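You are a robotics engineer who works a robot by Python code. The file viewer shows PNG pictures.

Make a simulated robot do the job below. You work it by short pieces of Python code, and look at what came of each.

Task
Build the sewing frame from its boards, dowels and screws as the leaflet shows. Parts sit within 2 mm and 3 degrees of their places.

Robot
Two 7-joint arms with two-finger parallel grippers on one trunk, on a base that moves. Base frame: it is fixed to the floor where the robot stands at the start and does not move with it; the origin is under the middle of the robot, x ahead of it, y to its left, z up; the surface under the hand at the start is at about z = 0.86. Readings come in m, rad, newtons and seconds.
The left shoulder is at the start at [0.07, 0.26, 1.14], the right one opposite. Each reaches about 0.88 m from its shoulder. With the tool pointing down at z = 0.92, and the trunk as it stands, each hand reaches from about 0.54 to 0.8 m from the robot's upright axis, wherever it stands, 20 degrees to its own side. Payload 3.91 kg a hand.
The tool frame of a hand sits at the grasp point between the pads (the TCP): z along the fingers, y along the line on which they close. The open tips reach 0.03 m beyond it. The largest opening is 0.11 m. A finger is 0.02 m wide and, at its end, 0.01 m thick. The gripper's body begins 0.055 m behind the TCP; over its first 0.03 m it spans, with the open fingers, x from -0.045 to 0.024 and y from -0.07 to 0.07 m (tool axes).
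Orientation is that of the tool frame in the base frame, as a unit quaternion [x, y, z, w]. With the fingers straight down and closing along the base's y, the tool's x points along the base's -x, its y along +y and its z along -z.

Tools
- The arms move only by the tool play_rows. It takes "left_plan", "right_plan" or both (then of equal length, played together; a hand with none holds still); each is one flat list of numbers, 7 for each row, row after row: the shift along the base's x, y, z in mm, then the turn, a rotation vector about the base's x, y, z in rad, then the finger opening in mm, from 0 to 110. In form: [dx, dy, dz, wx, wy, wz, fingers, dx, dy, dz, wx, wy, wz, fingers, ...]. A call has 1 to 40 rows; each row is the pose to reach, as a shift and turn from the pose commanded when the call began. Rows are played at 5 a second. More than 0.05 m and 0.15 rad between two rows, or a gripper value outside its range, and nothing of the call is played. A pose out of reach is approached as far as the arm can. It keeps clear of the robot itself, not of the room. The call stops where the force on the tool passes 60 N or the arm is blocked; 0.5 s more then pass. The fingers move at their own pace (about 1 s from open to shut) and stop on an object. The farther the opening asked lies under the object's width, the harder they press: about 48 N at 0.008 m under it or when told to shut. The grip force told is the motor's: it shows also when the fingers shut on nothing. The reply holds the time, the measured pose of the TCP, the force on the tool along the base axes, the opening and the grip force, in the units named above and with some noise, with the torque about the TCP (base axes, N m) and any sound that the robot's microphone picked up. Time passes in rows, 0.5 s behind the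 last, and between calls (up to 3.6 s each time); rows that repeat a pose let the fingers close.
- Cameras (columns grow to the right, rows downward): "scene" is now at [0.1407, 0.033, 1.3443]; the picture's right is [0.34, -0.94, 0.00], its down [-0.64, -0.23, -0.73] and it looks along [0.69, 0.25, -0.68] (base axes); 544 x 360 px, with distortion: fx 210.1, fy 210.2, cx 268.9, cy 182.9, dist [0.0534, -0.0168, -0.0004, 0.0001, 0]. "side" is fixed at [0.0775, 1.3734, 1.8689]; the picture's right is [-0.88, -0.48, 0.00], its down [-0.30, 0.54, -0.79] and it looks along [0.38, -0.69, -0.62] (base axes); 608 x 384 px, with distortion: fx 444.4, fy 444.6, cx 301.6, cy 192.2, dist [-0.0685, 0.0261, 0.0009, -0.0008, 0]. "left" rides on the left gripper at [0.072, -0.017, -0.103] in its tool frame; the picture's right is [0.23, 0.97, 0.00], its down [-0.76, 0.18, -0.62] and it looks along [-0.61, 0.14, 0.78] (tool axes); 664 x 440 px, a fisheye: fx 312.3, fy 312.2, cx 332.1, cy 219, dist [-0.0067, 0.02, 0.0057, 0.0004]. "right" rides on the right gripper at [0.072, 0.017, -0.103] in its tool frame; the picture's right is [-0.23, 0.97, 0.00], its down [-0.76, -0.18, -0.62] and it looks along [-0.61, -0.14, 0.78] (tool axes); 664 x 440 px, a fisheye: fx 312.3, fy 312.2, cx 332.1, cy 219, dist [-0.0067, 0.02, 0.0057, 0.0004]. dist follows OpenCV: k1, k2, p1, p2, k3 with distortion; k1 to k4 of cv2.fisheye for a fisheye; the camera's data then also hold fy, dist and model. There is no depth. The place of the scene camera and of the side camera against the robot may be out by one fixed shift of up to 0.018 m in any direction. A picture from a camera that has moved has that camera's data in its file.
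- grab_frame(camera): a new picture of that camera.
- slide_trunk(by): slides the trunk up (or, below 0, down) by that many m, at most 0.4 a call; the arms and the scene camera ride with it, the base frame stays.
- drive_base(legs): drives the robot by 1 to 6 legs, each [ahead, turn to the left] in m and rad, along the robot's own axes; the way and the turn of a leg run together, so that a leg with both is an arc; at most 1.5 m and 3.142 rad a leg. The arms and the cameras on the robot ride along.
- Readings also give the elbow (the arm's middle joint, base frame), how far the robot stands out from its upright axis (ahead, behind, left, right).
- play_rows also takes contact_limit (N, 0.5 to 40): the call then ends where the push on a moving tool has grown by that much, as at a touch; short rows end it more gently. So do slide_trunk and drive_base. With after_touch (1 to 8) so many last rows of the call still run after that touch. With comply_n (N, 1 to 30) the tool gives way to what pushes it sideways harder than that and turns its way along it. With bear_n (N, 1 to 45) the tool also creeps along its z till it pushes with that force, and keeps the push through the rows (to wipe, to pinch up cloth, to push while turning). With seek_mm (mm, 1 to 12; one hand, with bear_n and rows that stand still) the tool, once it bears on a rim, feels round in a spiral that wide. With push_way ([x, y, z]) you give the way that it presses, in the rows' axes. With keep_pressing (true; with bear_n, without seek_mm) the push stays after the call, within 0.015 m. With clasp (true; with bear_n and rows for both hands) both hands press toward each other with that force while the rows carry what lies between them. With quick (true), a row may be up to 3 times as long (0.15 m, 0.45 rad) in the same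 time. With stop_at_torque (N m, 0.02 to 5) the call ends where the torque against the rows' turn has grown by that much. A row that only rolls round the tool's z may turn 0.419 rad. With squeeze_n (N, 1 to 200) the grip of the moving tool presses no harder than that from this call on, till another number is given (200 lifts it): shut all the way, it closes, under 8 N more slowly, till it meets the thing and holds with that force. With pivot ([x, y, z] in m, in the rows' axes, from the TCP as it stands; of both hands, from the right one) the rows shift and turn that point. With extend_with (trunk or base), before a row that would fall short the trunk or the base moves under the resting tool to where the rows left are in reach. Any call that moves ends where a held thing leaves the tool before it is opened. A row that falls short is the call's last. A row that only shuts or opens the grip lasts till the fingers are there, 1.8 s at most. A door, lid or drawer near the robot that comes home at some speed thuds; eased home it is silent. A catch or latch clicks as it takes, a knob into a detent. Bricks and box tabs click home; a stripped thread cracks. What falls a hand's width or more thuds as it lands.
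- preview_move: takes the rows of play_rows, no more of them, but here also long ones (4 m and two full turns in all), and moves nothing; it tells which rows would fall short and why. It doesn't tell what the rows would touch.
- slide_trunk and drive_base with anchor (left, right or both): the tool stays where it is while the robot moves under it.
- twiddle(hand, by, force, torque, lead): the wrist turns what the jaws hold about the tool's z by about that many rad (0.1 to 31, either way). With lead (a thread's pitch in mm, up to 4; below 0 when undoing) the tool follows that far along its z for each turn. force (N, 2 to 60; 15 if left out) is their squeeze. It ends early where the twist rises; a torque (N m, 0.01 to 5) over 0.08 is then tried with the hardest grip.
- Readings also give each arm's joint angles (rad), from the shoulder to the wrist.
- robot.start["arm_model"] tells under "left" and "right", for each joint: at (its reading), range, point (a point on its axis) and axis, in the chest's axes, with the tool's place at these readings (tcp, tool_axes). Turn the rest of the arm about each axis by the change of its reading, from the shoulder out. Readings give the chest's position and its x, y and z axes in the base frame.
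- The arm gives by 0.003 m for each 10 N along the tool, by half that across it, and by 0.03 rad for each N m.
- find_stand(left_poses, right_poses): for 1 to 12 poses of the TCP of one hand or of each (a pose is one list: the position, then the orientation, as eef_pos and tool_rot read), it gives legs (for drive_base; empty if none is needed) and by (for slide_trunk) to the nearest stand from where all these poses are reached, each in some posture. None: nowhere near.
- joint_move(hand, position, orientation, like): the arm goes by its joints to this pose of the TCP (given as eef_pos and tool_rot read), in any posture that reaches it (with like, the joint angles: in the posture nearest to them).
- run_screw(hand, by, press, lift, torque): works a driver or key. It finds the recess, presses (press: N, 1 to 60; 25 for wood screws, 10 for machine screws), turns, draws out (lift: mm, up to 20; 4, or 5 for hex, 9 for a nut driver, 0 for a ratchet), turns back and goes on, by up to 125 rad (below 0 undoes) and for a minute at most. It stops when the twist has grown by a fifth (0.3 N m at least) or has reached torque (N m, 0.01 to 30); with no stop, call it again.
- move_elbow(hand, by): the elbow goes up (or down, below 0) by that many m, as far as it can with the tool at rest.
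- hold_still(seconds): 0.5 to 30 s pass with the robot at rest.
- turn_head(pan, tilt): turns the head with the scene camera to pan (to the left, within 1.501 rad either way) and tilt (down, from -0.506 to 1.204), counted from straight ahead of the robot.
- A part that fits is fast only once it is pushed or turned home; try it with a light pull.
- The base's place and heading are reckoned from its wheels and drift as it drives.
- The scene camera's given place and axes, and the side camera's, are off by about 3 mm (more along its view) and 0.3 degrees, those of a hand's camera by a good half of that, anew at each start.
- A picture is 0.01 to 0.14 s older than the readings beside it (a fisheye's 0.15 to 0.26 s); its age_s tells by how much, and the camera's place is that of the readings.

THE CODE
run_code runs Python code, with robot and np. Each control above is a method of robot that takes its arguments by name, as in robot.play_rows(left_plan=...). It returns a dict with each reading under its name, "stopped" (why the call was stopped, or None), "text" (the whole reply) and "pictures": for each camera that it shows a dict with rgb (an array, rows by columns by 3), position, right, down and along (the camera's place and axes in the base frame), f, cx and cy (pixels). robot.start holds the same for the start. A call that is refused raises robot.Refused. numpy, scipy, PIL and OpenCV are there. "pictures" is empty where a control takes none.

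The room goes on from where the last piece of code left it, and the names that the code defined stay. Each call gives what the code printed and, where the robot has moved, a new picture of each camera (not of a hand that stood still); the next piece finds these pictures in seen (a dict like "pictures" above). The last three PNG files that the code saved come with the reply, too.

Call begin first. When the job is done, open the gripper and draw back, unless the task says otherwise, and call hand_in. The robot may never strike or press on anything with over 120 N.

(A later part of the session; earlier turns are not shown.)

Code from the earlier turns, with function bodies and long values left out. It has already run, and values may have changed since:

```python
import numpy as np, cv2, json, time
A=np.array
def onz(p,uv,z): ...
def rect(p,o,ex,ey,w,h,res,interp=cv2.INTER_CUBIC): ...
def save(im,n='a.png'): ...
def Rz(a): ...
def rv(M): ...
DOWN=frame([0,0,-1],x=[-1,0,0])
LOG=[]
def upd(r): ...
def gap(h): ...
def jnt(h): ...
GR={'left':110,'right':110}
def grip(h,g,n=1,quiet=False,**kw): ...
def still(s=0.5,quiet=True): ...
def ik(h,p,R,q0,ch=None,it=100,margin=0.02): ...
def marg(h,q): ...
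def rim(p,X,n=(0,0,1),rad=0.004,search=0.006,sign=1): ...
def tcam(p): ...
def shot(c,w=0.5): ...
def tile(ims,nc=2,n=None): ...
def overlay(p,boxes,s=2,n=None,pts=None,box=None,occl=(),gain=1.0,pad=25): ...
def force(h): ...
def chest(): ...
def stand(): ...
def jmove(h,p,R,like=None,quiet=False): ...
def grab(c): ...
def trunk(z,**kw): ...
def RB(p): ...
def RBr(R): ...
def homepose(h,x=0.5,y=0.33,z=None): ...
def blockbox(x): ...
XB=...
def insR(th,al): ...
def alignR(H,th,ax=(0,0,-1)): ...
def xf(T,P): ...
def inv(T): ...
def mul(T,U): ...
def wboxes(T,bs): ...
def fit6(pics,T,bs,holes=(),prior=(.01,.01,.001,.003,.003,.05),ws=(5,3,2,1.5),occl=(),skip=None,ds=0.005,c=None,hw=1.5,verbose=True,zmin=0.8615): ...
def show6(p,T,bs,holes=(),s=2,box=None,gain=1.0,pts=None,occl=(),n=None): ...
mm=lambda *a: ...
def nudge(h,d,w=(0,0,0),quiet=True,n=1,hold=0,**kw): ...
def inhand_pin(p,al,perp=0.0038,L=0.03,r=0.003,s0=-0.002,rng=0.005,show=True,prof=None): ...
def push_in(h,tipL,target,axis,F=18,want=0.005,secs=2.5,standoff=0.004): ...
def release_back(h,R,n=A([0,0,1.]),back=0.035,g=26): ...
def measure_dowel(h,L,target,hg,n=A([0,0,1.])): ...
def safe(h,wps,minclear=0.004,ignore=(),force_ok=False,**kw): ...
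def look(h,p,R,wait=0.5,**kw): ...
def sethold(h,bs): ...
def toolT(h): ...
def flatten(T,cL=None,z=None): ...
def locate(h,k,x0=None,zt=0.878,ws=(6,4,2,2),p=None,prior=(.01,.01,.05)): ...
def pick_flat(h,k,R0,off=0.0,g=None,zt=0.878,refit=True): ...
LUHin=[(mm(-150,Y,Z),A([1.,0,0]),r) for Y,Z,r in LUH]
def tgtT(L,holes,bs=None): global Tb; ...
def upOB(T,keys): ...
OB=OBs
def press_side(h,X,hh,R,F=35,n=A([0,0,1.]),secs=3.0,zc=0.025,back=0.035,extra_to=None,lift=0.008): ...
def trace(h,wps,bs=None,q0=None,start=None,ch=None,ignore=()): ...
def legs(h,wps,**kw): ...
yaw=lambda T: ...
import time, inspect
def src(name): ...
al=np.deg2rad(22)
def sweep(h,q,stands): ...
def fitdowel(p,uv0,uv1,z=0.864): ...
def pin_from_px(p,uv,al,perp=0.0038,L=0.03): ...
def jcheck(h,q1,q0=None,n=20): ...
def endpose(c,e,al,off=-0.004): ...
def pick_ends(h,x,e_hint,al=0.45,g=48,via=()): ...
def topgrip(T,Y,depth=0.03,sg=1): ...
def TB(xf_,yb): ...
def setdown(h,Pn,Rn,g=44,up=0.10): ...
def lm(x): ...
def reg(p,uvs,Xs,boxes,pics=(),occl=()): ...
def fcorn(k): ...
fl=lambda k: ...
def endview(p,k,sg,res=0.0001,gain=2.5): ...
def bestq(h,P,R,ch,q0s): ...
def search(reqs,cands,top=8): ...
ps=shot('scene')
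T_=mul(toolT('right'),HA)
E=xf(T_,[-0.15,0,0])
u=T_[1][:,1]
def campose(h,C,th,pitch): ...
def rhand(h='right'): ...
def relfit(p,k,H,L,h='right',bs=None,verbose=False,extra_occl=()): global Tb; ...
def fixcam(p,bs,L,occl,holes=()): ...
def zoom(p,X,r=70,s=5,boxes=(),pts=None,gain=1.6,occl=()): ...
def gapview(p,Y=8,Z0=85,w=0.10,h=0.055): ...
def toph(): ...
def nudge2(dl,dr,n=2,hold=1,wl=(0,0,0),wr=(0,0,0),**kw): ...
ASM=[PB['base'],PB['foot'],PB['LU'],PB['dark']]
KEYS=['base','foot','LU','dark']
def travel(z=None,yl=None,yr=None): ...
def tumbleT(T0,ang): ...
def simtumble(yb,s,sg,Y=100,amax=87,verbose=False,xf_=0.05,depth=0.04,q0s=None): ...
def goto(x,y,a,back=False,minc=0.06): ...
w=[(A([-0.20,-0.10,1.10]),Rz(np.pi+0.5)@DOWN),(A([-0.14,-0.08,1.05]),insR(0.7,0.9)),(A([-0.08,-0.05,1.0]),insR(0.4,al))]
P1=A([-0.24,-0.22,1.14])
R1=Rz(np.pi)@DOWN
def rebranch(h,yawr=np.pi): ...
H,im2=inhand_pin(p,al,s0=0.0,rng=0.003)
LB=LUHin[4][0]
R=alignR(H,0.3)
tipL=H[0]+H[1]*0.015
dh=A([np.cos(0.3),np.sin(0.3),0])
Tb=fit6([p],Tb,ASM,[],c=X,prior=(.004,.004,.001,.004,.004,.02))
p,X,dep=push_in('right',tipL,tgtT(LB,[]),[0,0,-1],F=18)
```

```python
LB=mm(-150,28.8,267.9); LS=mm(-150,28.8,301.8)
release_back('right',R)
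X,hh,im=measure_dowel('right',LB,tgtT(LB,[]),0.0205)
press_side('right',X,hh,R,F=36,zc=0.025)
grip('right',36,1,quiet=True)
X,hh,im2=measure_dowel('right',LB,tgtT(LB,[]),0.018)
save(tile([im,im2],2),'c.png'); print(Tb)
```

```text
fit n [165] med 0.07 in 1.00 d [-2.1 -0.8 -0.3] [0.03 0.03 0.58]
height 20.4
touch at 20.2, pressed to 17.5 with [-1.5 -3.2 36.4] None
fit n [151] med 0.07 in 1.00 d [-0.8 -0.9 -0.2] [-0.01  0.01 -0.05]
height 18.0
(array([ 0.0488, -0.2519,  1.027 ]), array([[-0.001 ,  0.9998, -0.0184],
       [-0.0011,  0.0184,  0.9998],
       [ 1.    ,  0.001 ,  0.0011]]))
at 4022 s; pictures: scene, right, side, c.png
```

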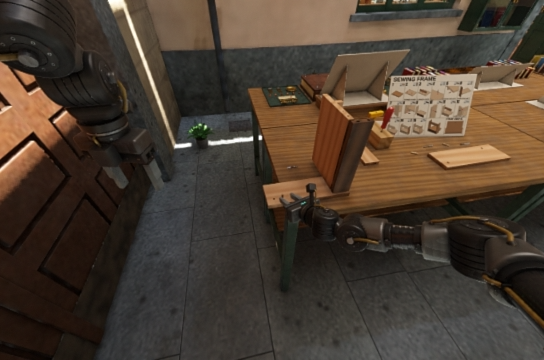

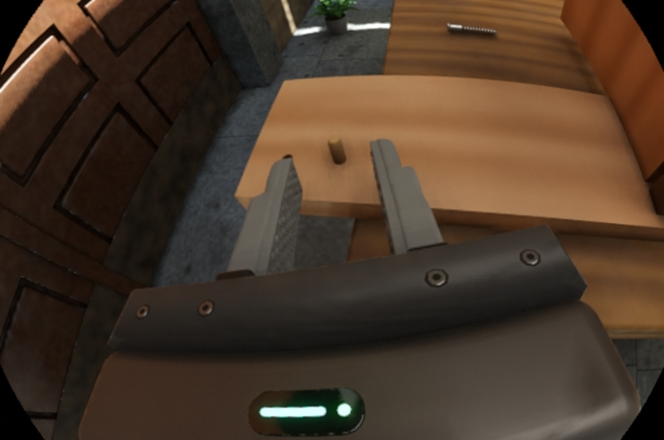

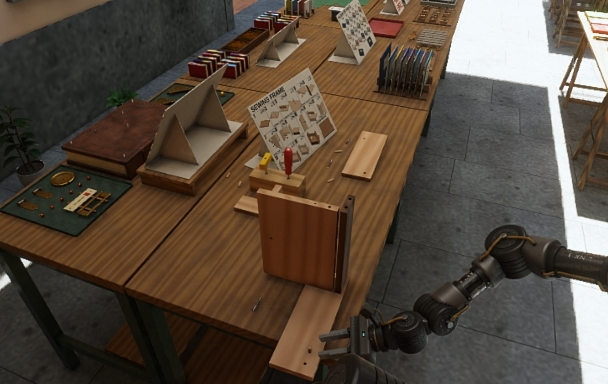

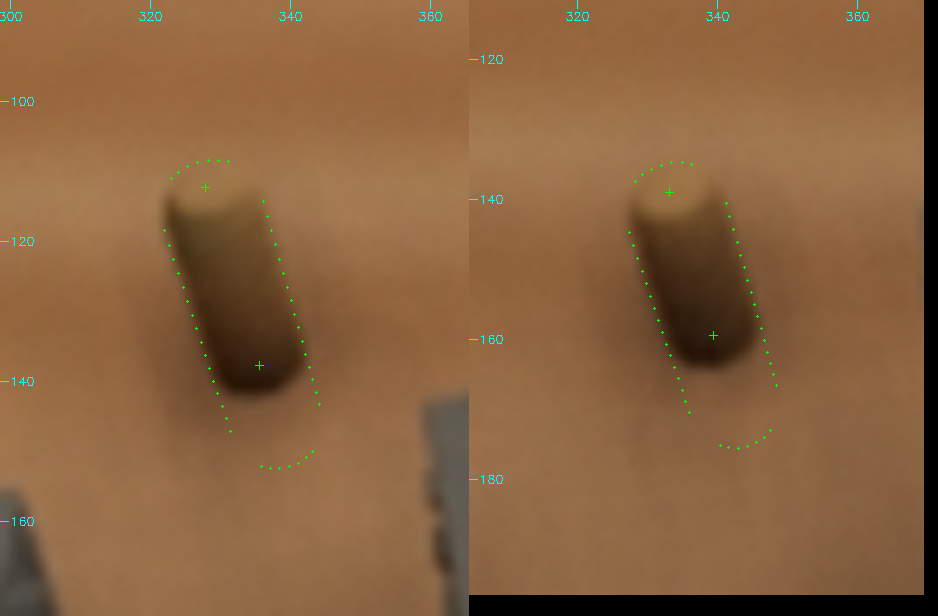

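```python
Tb=flatten(Tb,mm(-150,56,165),0.878); upOB(Tb,KEYS)
legs('right',[(A([-0.06,-0.03,0.97]),insR(0.4,al)),(A([-0.14,-0.08,1.05]),insR(0.7,0.9)),(A([-0.20,-0.12,1.10]),Rz(np.pi+0.4)@DOWN)],g=92)
travel(); trunk(1.41)
goto(-0.245,-0.30,0.0); upd(robot.turn_head(pan=0.0,tilt=0.85))
p=shot('right'); save(show6(p,Tb,ASM,s=2,box=(0,0,664,300)),'c.png')
```

```text
left p [-0.0814  0.3884  1.1807] z [-0.001  0.004 -1.   ] x [ 0.961 -0.278 -0.002] gap 0.07 0.0 F [-0.5 -0.5  0.3] T [ 0.    0.02 -0.01] j [ 2.42  0.75 -2.23  2.08 -1.27  0.5  -0.36]
right p [-0.2664 -0.2464  1.1804] z [-0.005  0.003 -1.   ] x [ 0.959 -0.283 -0.006] gap 0.0916 0.0 F [-0.1 -0.1 -0.1] T [0.   0.01 0.02] j [ 2.38  0.77 -2.18  2.08 -1.3   0.49 -0.37]
stand [-0.6053  0.1963 -0.2854  1.4101] None
[[0.0, -0.66], [0.61, 0.0], [0.0, 0.94]] ((0.148, 'upper', 'dark', array([-0.24, -0.3 , -0.94,  1.41])), (0.325, 'camera', 'dark', array([-0.61,  0.2 , -0.29,  1.41])))
stand [-0.2502 -0.2977  0.0123  1.4098] None
at 4041 s; pictures: scene, right, left, side, c.png
```

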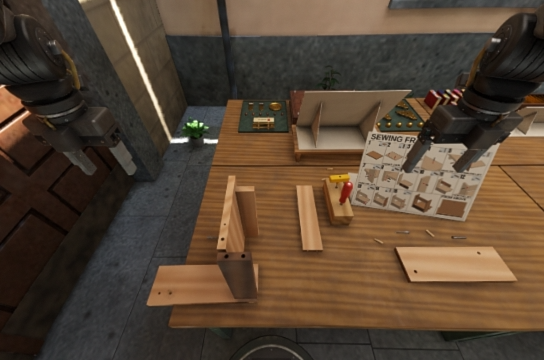

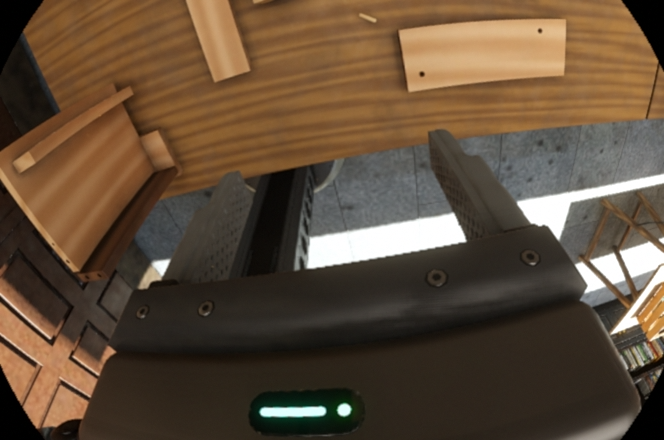

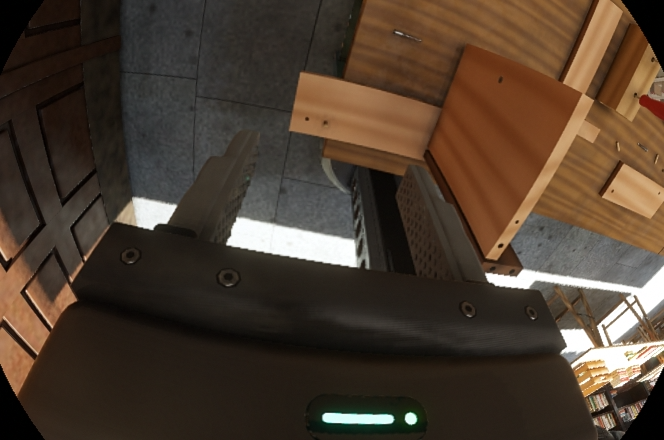

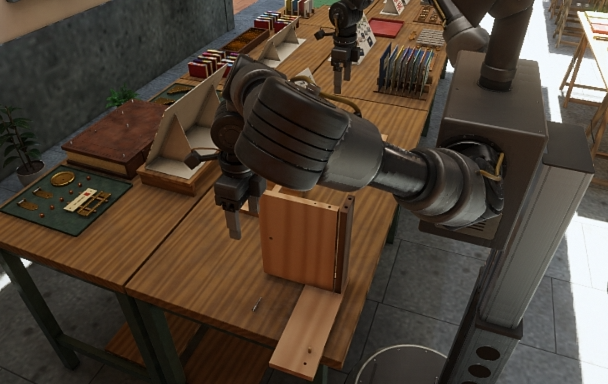

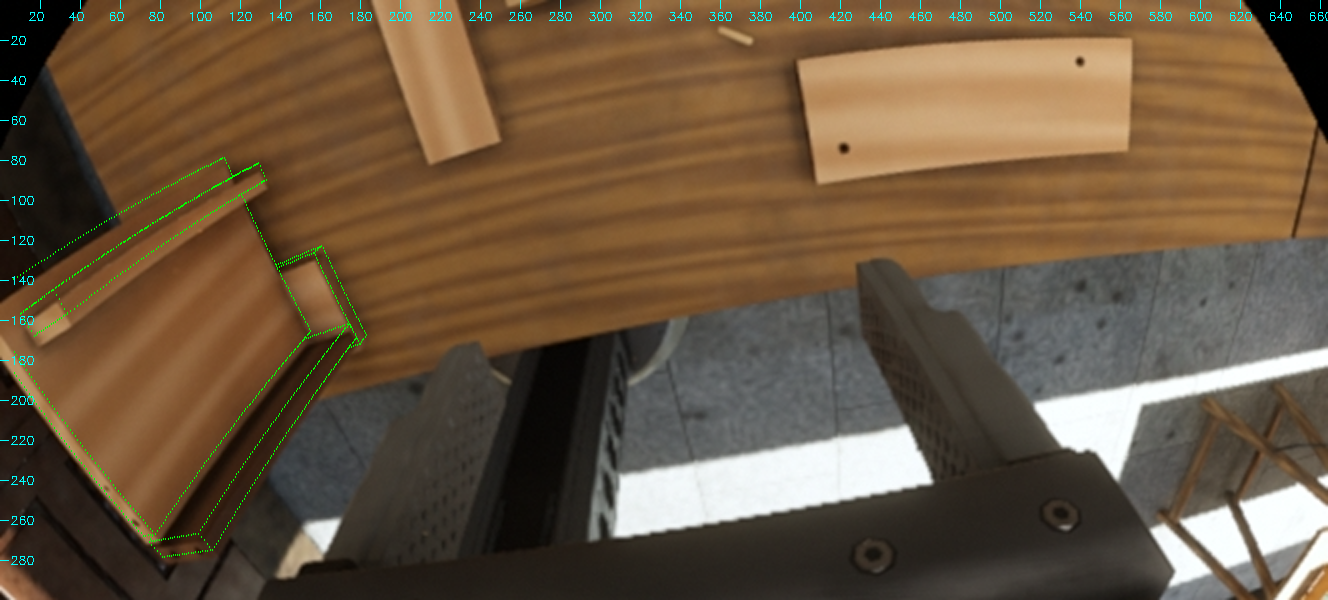

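```python
pl=grab('left'); C1=fcorn('RU'); C2=fcorn('bar'); print(C2)
reg(p,[(409,92),(564,75),(565.5,19.5),(215,82),(250,70)],[C1[3],C1[1],C1[0],C2[1],C2[0]],[fl('RU'),fl('bar')],pics=[pl])
Tb=fit6([pl],Tb,ASM,c=xf(Tb,mm(-150,56,100)),prior=(.006,.006,.001,.003,.003,.03),ws=(6,4,2,1.5)); Tb=flatten(Tb,mm(-150,56,165),0.878); upOB(Tb,KEYS); print(Tb[0],yaw(Tb))
trunk(1.33)
w=[(A([0.25,-0.46,1.15]),Rz(np.pi)@DOWN),(A([0.363,-0.44,1.1]),Rz(np.pi)@DOWN),(A([0.363,-0.44,0.96]),Rz(np.pi)@DOWN),(A([0.363,-0.44,0.892]),Rz(np.pi)@DOWN)]
trace('right',w)
```

```text
[[ 0.2137 -0.4769  0.878 ]
 [ 0.2127 -0.407   0.878 ]
 [ 0.5137 -0.4726  0.878 ]
 [ 0.5127 -0.4026  0.878 ]]
coarse [-14.5   3.2   0. ] -0.76
n [426] med 0.08 in 0.98
[0.0001 0.0007 0.0004]
stand [-0.2406 -0.3077  0.025   1.4093]
fit n [393] med 0.11 in 0.99 d [-1.4 -3.  -0.9] [-0.23  0.08  0.85]
[ 0.0491 -0.2556  1.028 ] 91.90200285187241
stand [-0.2417 -0.3059  0.025   1.3306] None
[ 0.25 -0.46  1.15] [ 2.09  0.37 -2.07  1.95 -1.12  0.34 -0.01] e0.000 m0.20 elb1.50 0.149 body foot | self 9.000 
[ 0.363 -0.44   1.1  ] [ 1.93  0.18 -2.2   1.4  -1.07  0.44 -0.33] e0.000 m0.35 elb1.45 0.101 body red | self 9.000 
[ 0.363 -0.44   0.96 ] [ 1.67  0.14 -2.27  1.27 -0.93  0.29 -0.35] e0.000 m0.29 elb1.35 0.033 body red | self 9.000 
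[ 0.363 -0.44   0.892] [ 1.53  0.09 -2.32  1.13 -0.86  0.26 -0.4 ] e0.000 m0.24 elb1.30 0.026 body block | self 9.000
at 4043 s; pictures: scene, right, left, side
```

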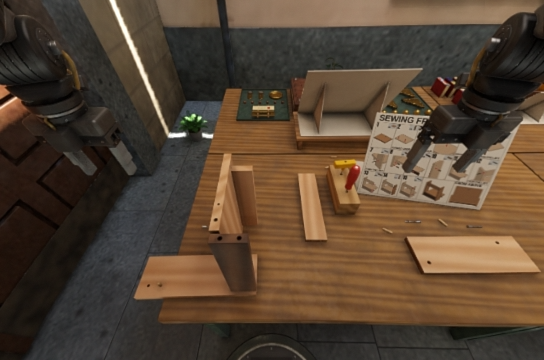

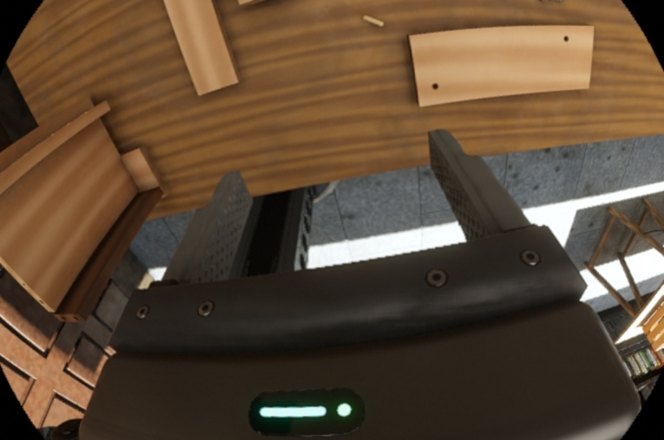

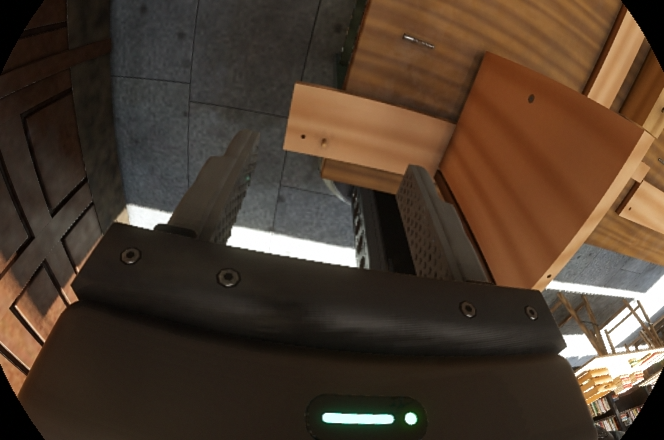

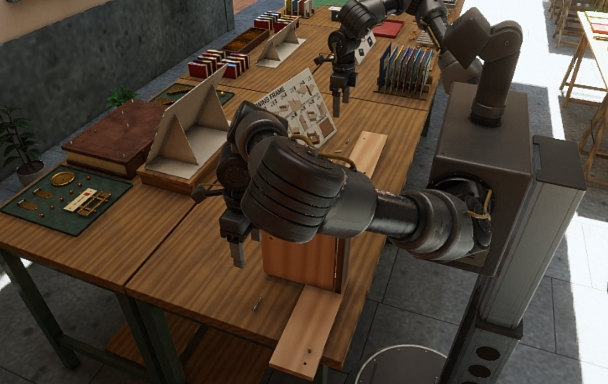

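```python
legs('right',w[:2])
HBr=pick_flat('right','bar',Rz(np.pi)@DOWN,g=92); print(HBr)
heldBar=[(HBr[0],HBr[1],A([0.15,0.035,0.009]))]
w=[(A([0.35,-0.43,1.12]),Rz(np.pi)@DOWN),(A([0.27,-0.5,1.2]),Rz(np.pi)@DOWN)]
trace('right',w,heldBar); legs('right',w)
trunk(1.41); travel()
upd(robot.turn_head(pan=-0.85,tilt=0.75)); ps=shot('scene')
T_=mul(toolT('right'),HBr); E=xf(T_,[-0.15,0,0]); u=T_[1][:,1]; print(u)
im=rect(ps,E+u*0.06+A([0,0,0.04]),-u,[0,0,-1],0.12,0.06,0.00012); save(np.clip(im*1.5,0,255).astype(np.uint8),'c.png')
```

```text
n [110] med 0.05 in 1.00
bar [ 0.3632 -0.4412  0.0147]
gap 0.0697
load [-0.2  0.2 -2.2] [0.   0.02 0.01]
(array([-0.0007,  0.    ,  0.0215]), array([[ 1.    ,  0.0052,  0.0061],
       [ 0.0052, -1.    , -0.0016],
       [ 0.0061,  0.0017, -1.    ]]))
[ 0.35 -0.43  1.12] [ 1.9   0.21 -2.03  1.43 -1.24  0.38 -0.34] e0.000 m0.23 elb1.32 0.033 body red | self 0.097 wrist
[ 0.27 -0.5   1.2 ] [ 2.1   0.48 -1.93  1.86 -1.34  0.41 -0.2 ] e0.000 m0.13 elb1.45 0.078 held red | self 0.097 wrist
Traceback (most recent call last):
  File "code317", line 5, in <module>
    trace('right',w,heldBar); legs('right',w)
                              ~~~~^^^^^^^^^^^
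  File "code164", line 2, in legs
    for w in wps: r=safe(h,[w],quiet=True,**kw)
                    ~~~~^^^^^^^^^^^^^^^^^^^^^^^
Exception: stopped stopped in row 7 (right hand): the held thing left the tool; the commanded pose is now the measured one
at 4057 s; pictures: scene, right, side
```

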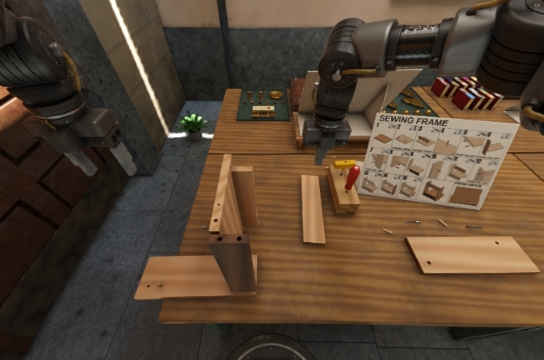

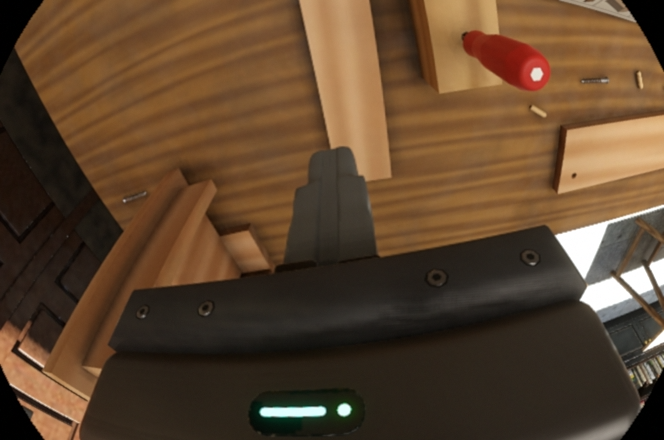

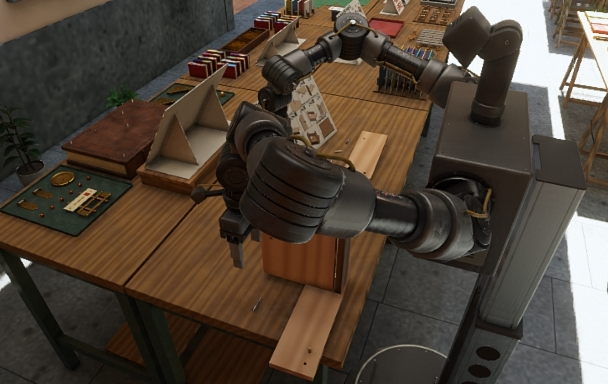

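```python
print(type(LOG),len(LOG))
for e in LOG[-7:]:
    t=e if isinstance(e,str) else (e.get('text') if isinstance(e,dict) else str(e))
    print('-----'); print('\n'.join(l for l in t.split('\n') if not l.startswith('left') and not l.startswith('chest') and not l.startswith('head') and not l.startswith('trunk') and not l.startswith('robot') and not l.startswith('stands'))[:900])
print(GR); src('grip'); src('rows_to'); src('flat')
```

```text
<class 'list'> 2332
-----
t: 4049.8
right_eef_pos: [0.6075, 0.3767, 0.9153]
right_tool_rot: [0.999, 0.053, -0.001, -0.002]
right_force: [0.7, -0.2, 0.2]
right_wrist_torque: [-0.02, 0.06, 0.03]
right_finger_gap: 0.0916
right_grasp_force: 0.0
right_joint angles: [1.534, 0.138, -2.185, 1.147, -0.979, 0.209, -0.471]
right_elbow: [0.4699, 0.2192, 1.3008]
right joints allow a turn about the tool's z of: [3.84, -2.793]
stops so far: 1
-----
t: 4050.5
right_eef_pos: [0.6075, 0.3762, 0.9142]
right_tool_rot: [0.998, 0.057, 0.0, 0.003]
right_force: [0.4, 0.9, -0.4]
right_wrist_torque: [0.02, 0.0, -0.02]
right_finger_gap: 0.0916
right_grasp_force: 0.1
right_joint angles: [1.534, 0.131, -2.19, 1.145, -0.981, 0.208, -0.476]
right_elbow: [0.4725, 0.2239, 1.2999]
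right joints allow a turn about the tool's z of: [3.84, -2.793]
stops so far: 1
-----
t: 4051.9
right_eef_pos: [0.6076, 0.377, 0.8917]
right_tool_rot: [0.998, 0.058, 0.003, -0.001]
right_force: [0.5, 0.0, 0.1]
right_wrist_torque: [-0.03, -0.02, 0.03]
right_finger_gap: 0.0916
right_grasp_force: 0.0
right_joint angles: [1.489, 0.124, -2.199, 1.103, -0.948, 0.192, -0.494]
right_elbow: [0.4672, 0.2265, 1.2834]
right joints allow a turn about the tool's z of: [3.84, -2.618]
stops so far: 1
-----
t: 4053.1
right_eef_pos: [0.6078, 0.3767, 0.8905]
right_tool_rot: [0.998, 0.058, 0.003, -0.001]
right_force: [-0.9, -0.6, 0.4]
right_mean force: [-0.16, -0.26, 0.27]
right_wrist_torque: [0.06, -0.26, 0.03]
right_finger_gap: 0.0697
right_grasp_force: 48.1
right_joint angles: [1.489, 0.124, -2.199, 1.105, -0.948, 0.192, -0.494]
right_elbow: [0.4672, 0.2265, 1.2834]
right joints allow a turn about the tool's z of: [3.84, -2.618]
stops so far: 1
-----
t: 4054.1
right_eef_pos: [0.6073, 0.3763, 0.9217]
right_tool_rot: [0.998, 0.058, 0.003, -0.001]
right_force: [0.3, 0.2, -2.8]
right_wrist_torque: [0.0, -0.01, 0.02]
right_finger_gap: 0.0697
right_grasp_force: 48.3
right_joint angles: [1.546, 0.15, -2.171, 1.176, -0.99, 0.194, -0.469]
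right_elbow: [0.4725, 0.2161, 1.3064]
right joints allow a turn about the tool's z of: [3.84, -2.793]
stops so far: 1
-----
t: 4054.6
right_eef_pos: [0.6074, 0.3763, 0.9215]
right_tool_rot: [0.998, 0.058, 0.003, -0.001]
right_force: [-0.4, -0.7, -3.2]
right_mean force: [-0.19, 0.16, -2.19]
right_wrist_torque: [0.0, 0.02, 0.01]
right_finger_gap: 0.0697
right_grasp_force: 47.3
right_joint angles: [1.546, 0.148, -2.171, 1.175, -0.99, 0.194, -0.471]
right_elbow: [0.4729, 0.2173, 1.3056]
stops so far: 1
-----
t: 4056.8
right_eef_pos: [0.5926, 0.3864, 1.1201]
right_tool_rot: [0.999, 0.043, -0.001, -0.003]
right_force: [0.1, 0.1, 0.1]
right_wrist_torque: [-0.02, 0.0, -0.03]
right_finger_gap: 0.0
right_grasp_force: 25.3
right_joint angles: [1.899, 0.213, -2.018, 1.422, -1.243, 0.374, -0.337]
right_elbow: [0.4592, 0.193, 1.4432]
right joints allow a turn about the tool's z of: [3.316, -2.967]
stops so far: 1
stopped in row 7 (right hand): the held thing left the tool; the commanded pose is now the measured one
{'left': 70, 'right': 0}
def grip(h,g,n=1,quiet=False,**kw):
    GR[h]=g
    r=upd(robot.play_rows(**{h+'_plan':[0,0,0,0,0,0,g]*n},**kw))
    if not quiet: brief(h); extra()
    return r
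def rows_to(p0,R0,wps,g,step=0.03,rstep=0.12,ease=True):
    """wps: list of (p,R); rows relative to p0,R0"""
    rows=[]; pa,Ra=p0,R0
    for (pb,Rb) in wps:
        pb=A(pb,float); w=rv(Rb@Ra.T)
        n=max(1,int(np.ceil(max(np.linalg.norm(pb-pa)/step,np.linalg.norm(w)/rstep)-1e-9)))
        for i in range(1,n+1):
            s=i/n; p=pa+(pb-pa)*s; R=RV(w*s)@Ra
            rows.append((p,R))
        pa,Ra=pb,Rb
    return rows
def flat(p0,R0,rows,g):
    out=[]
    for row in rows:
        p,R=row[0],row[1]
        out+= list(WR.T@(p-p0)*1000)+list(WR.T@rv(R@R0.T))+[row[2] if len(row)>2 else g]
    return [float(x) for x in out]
at 4057 s; pictures: none, as the robot has not moved
```

```python
print(LOG[-1] if isinstance(LOG[-1],str) else LOG[-1]['text'])
sethold('right',None); grip('right',92,2,quiet=True)
p=shot('right'); p,x=locate('right','bar',p=p,ws=(10,6,4,2),prior=(.02,.02,.05))
save(overlay(p,OB['bar']+blockbox(XB)+wboxes(Tb,ASM),2,box=(0,0,664,300),pts=[A([0.372,-0.561,1.058])]),'c.png')
```

```text
t: 4056.8
left_eef_pos: [0.398, 0.8362, 1.2297]
left_tool_rot: [0.998, 0.063, 0.0, -0.002]
left_force: [-0.1, 0.6, 0.0]
left_wrist_torque: [-0.03, -0.01, 0.0]
left_finger_gap: 0.07
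left_grasp_force: 0.0
left_joint angles: [2.405, 0.757, -2.224, 2.08, -1.269, 0.487, -0.365]
left_elbow: [0.2075, 0.9845, 1.5371]
right_eef_pos: [0.5926, 0.3864, 1.1201]
right_tool_rot: [0.999, 0.043, -0.001, -0.003]
right_force: [0.1, 0.1, 0.1]
right_wrist_torque: [-0.02, 0.0, -0.03]
right_finger_gap: 0.0
right_grasp_force: 25.3
right_joint angles: [1.899, 0.213, -2.018, 1.422, -1.243, 0.374, -0.337]
right_elbow: [0.4592, 0.193, 1.4432]
right joints allow a turn about the tool's z of: [3.316, -2.967]
trunk travel left (down, up): [-0.842, 0.098]
robot x, y, heading: [-0.0087, 0.4513, 0.122]
stands out: [0.689, 0.284, 0.582, 0.391]
chest position: [-0.0076, 0.4525, 1.3317]
chest axes: [[0.9927, 0.1208, -0.0002], [-0.1208, 0.9927, 0.0], [0.0002, 0.0, 1.0]]
head pan, tilt: [-0.002, 0.85]
stops so far: 1
stopped in row 7 (right hand): the held thing left the tool; the commanded pose is now the measured one
n [174] med 0.06 in 0.99
bar [ 0.3533 -0.4437 -0.0568]
at 4059 s; pictures: scene, right, side, c.png
```

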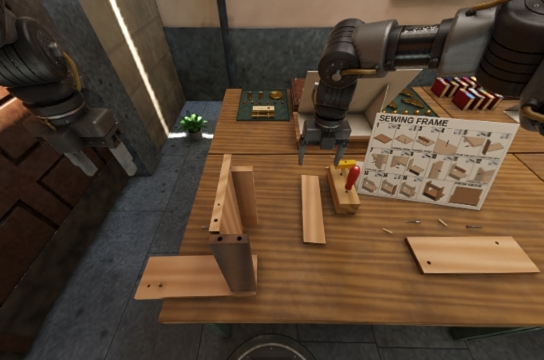

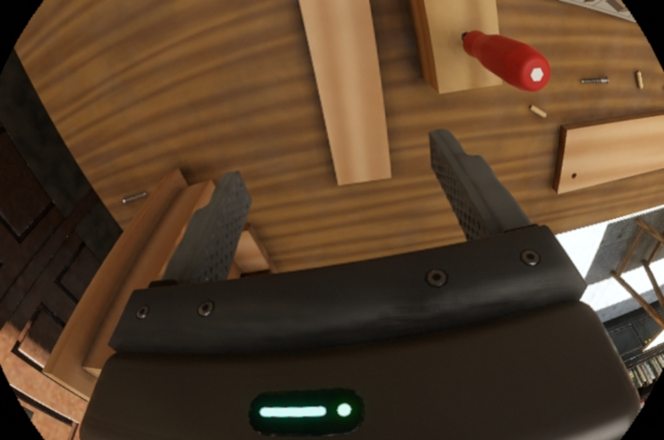

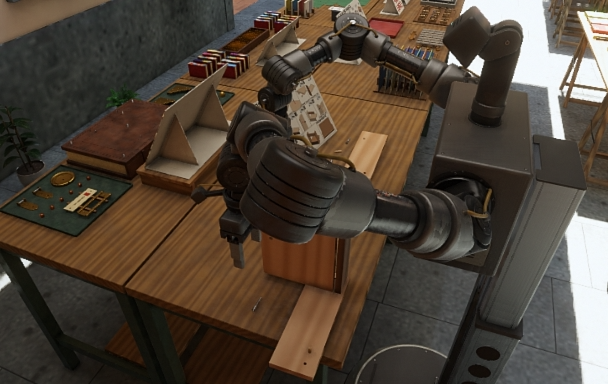

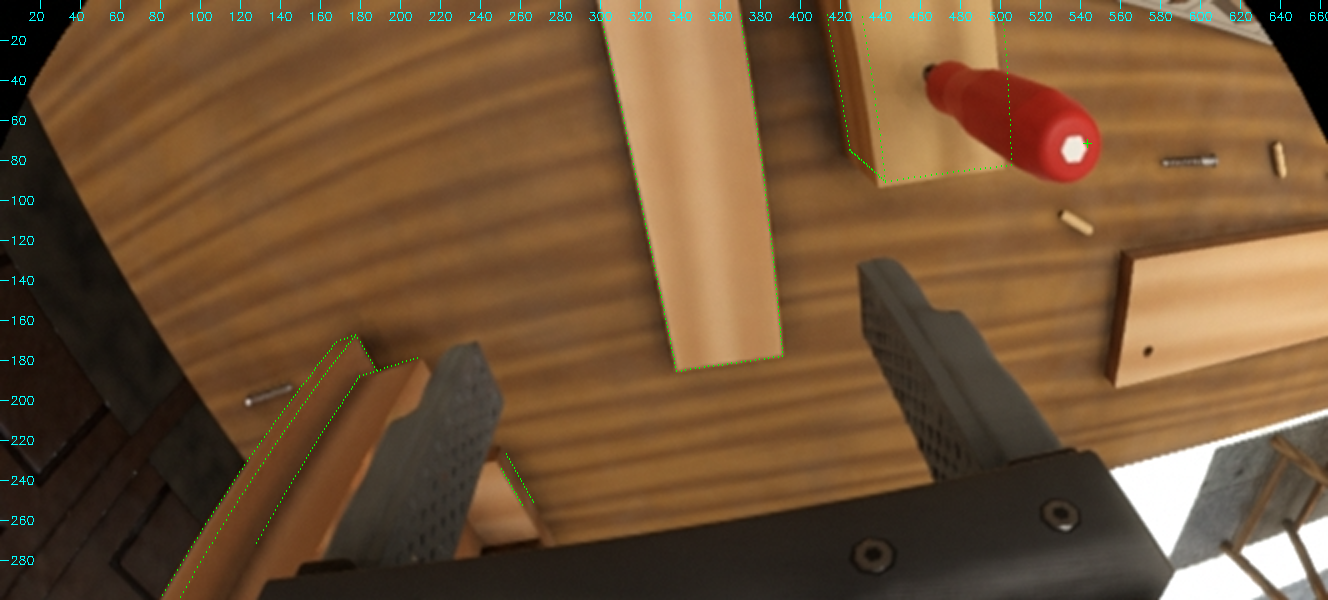

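```python
HBr=pick_flat('right','bar',Rz(np.pi)@DOWN,g=92); print(HBr)
heldBar=[(HBr[0],HBr[1],A([0.15,0.035,0.009]))]
def inhandfit(h,H,bs,p=None):
    p=p or shot(h); tp=tcam(p); Hs=fit6([tp],H,bs,prior=(.0005,.002,.004,.01,.02,.01),ws=(5,3,2),ds=0.003,verbose=False,zmin=None) if 'zmin' in inspect.signature(fit6).parameters else fit6([tp],H,bs,prior=(.0005,.002,.004,.01,.02,.01),ws=(5,3,2),ds=0.003,verbose=False)
    print('in hand',np.round(Hs[0]*1000,2),np.round(np.rad2deg(rv(Hs[1]@H[1].T)),2),'gap',gap(h),'F',np.round(force(h),1)); return Hs,tp
barL=[(np.zeros(3),np.eye(3),A([0.15,0.035,0.009]))]
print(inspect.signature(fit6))
for i in range(3):
    Hs,tp=inhandfit('right',HBr,barL); still(2.0)
save(show6(tp,Hs,barL,s=2,box=(100,0,564,300)),'c.png')
```

```text
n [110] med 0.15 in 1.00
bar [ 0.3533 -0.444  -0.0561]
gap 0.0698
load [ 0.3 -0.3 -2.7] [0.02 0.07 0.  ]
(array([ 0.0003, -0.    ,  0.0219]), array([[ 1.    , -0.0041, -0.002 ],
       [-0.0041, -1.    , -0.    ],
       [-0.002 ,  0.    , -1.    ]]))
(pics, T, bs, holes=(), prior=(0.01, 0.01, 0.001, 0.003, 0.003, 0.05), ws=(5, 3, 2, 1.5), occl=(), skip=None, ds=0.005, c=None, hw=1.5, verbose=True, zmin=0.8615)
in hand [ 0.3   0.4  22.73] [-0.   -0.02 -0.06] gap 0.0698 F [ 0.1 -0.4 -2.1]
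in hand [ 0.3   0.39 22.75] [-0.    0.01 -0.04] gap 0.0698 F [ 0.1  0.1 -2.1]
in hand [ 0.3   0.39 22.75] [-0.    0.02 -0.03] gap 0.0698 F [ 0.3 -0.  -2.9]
at 4073 s; pictures: scene, right, side, c.png
```

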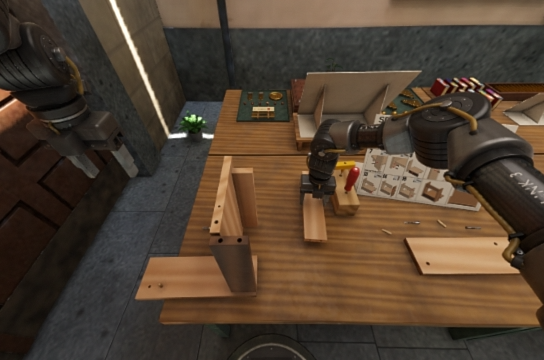

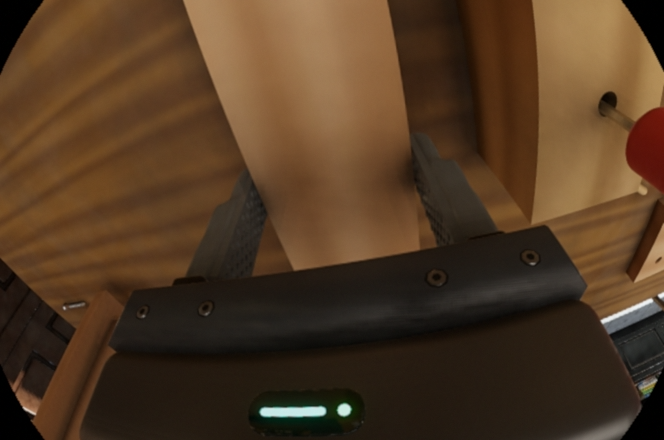

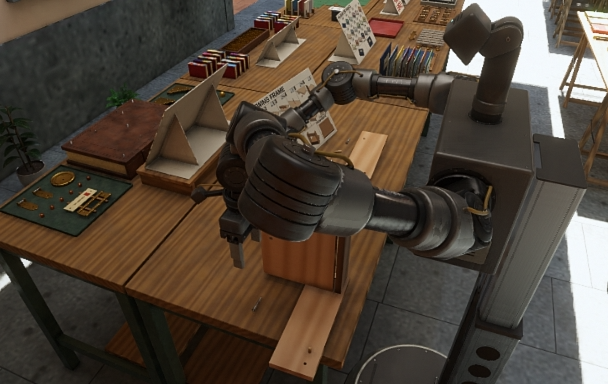

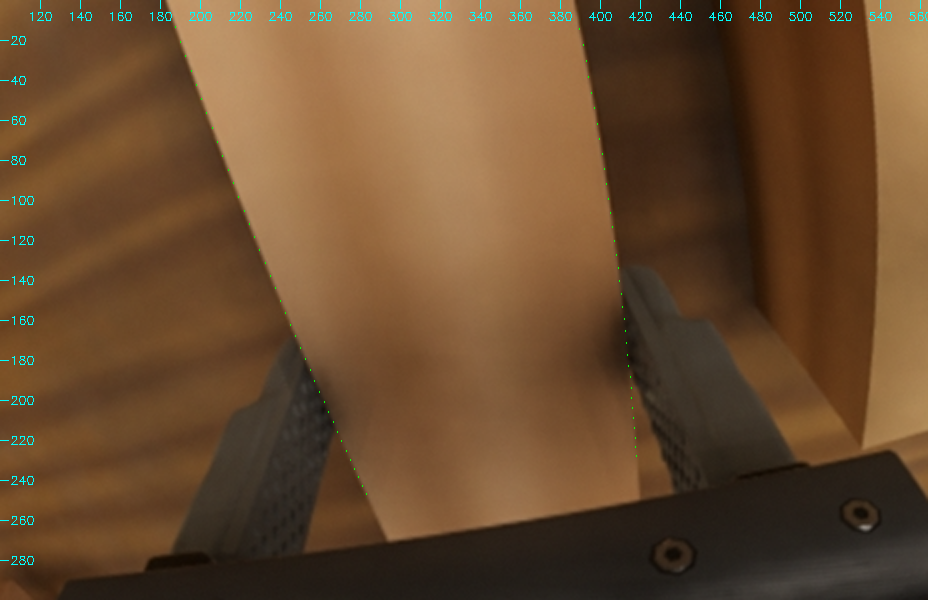

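```python
for i in range(2):
    r=nudge('right',[0,0,0.028],n=1); r2=nudge('right',[0,0,-0.028],n=1); print(r['stopped'],r2['stopped'])
    Hs,tp=inhandfit('right',HBr,barL)
for z in (0.96,1.0,1.05,1.11):
    safe('right',[(A([0.35,-0.43,z]),Rz(np.pi)@DOWN)],step=0.008,quiet=True); Hs,tp=inhandfit('right',HBr,barL)
```

```text
None None
in hand [ 0.3   0.39 22.78] [-0.    0.02 -0.04] gap 0.0698 F [ 0.4  0.4 -2.7]
None None
in hand [ 0.3   0.39 22.76] [-0.    0.02 -0.03] gap 0.0698 F [ 0.2  0.3 -2.9]
in hand [ 0.3   0.4  22.75] [-0.    0.03 -0.03] gap 0.0698 F [ 0.  -0.3 -2.5]
in hand [ 0.3   0.41 22.74] [-0.   -0.01 -0.05] gap 0.0698 F [-0.  -0.2 -2.6]
in hand [ 0.3   0.38 22.79] [-0.    0.05 -0.02] gap 0.0698 F [ 0.  -0.4 -2.7]
in hand [ 0.3   0.4  22.78] [-0.    0.03 -0.02] gap 0.0698 F [-0.  -0.1 -2.3]
at 4086 s; pictures: scene, right, side
```

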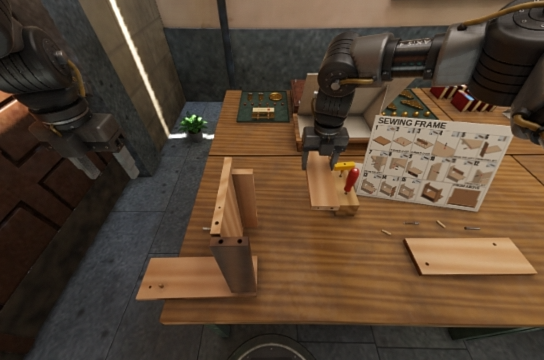

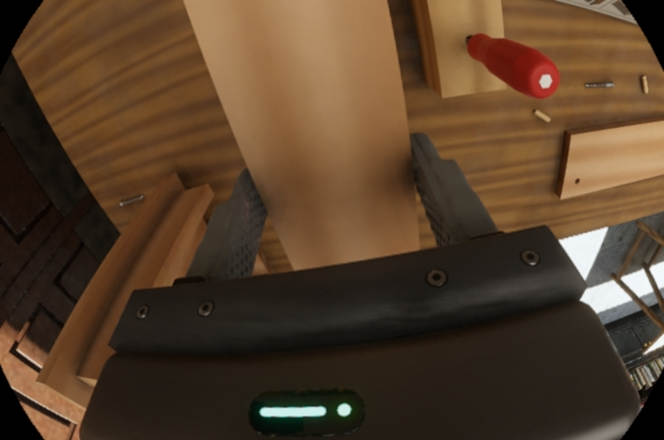

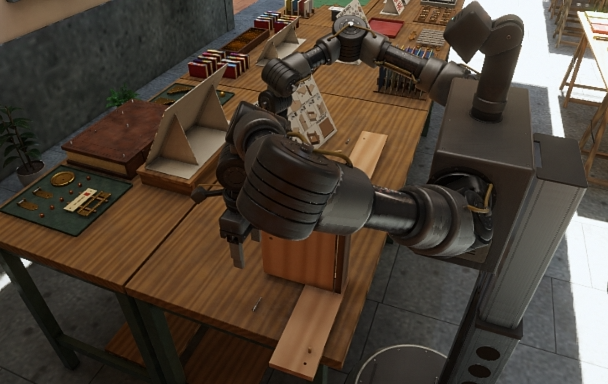

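```python
safe('right',[(A([0.27,-0.5,1.2]),Rz(np.pi)@DOWN)],step=0.012,quiet=True)
trunk(1.41)
Ph,_=homepose('right',0.45,0.33,1.31); safe('right',[(Ph,RBr(Rz(np.pi)@DOWN))],step=0.012)
upd(robot.turn_head(pan=-0.85,tilt=0.75)); ps=shot('scene')
T_=mul(toolT('right'),HBr); E=xf(T_,[-0.15,0,0]); u=T_[1][:,1]; print(u)
im=rect(ps,E+u*0.06+A([0,0,0.04]),-u,[0,0,-1],0.12,0.06,0.00012); save(np.clip(im*1.2,0,255).astype(np.uint8),'c.png')
```

```text
stand [-0.2396 -0.3067  0.025   1.4064] None
right p [ 0.2162 -0.6257  1.3101] z [ 0.002  0.004 -1.   ] x [1.    0.03  0.002] gap 0.0698 48.3 F [ 0.6  0.2 -3. ] T [-0.03  0.02 -0.03] j [ 2.39  0.76 -2.19  2.08 -1.29  0.48 -0.38]
[-0.034   0.9994  0.0038]
at 4095 s; pictures: scene, right, left, side, c.png
```

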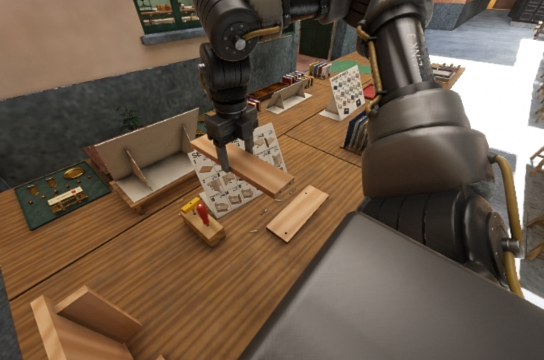

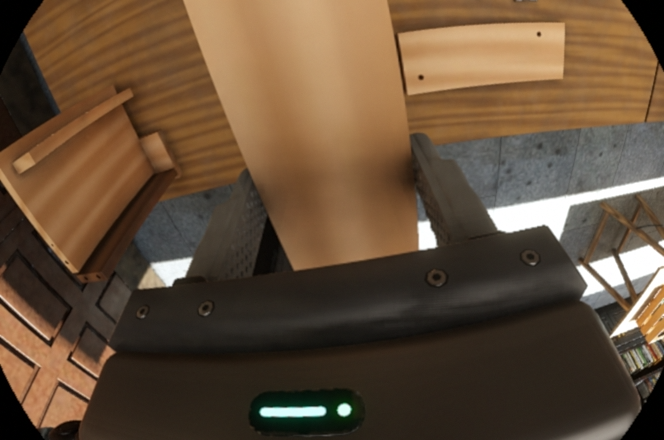

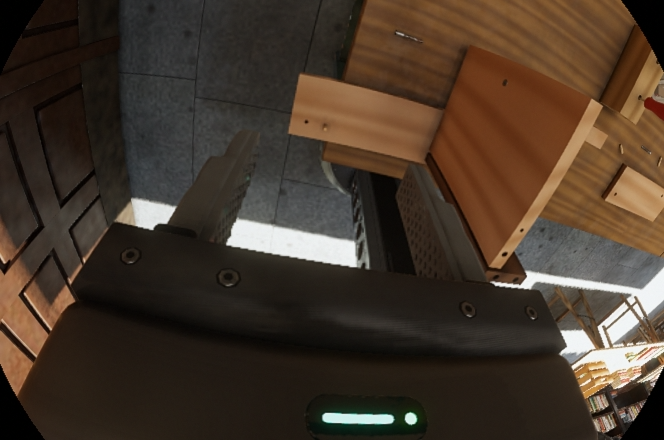

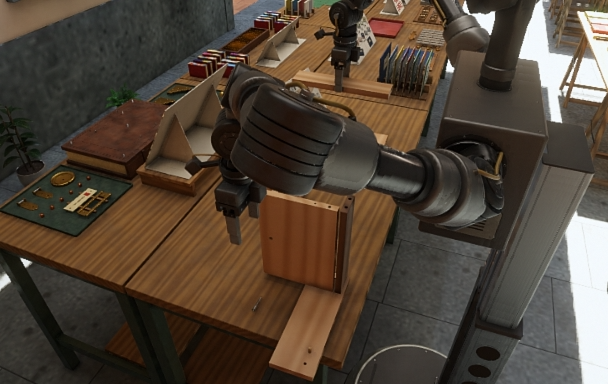

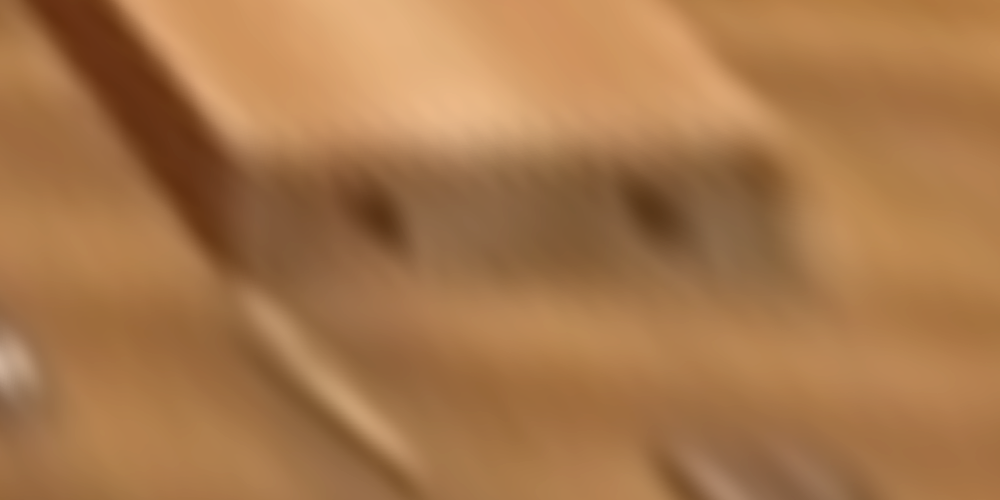

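```python
sethold('right',heldBar)
goto(-0.6,0.2,-0.3,back=True)
trunk(1.28); upd(robot.turn_head(pan=0.1,tilt=0.75))
w=[(A([-0.22,-0.12,1.13]),Rz(np.pi+0.7)@DOWN),(A([-0.18,-0.07,1.12]),insR(0.9,0.8)),(A([-0.14,-0.02,1.12]),insR(0.8,0.0)),(A([-0.08,0.02,1.16]),insR(0.3,-0.0))]
trace('right',w,heldBar); legs('right',w,rstep=0.07,step=0.015); Hs,tp=inhandfit('right',HBr,barL)
wl=[(A([-0.08,0.33,1.1]),Rz(-0.9-np.pi)@DOWN),(A([-0.06,0.25,1.03]),insR(-0.9,0.8)),(A([-0.04,0.2,1.0]),insR(-0.9,0.25))]
trace('left',wl); legs('left',wl); p=shot('left')
save(show6(p,Tb,ASM,LUHin,s=2,box=(0,0,664,300)),'c.png')
```

```text
[[0.0, -0.98], [-0.62, 0.0], [0.0, 0.65]] ((0.145, 'upper', 'dark', array([-0.24, -0.31, -0.95,  1.41])), (0.198, 'held', 'dark', array([-0.6 ,  0.2 , -0.3 ,  1.41])))
stand [-0.5905  0.2067 -0.3022  1.4093] None
stand [-0.5912  0.2075 -0.3027  1.2814] None
[-0.22 -0.12  1.13] [ 2.22  0.48 -2.1   2.12 -1.1   0.38 -0.99] e0.000 m0.20 elb1.48 0.138 held dark | self 0.098 wrist
[-0.18 -0.07  1.12] [ 1.93  0.86 -1.98  2.25 -0.57 -0.03 -1.39] e0.000 m0.27 elb1.36 0.200 held dark | self 0.098 wrist
[-0.14 -0.02  1.12] [ 1.27  0.88 -1.85  2.18  0.39 -0.13 -2.01] e0.000 m0.25 elb1.20 0.144 held table | self 0.098 wrist
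[-0.08  0.02  1.16] [ 1.12  0.53 -1.66  2.23  0.78 -0.9  -2.46] e0.000 m0.27 elb1.13 0.144 held table | self 0.098 wrist
in hand [ 0.3   0.44 22.57] [-0.   -0.21 -0.05] gap 0.0698 F [-0.6 -0.2 -2.5]
[-0.08  0.33  1.1 ] [ 2.21  0.63 -2.21  2.15 -1.11  0.3  -0.74] e0.000 m0.24 elb1.45 0.370 camera LU | self 9.000 
[-0.06  0.25  1.03] [ 1.77  0.87 -2.11  2.33 -0.54 -0.66 -1.05] e0.000 m0.18 elb1.32 0.303 body LU | self 9.000 
[-0.04  0.2   1.  ] [ 1.05  0.88 -1.89  2.16  0.62 -0.6  -2.2 ] e0.000 m0.19 elb1.14 0.231 body LU | self 9.000
at 4125 s; pictures: scene, right, left, side, c.png
```

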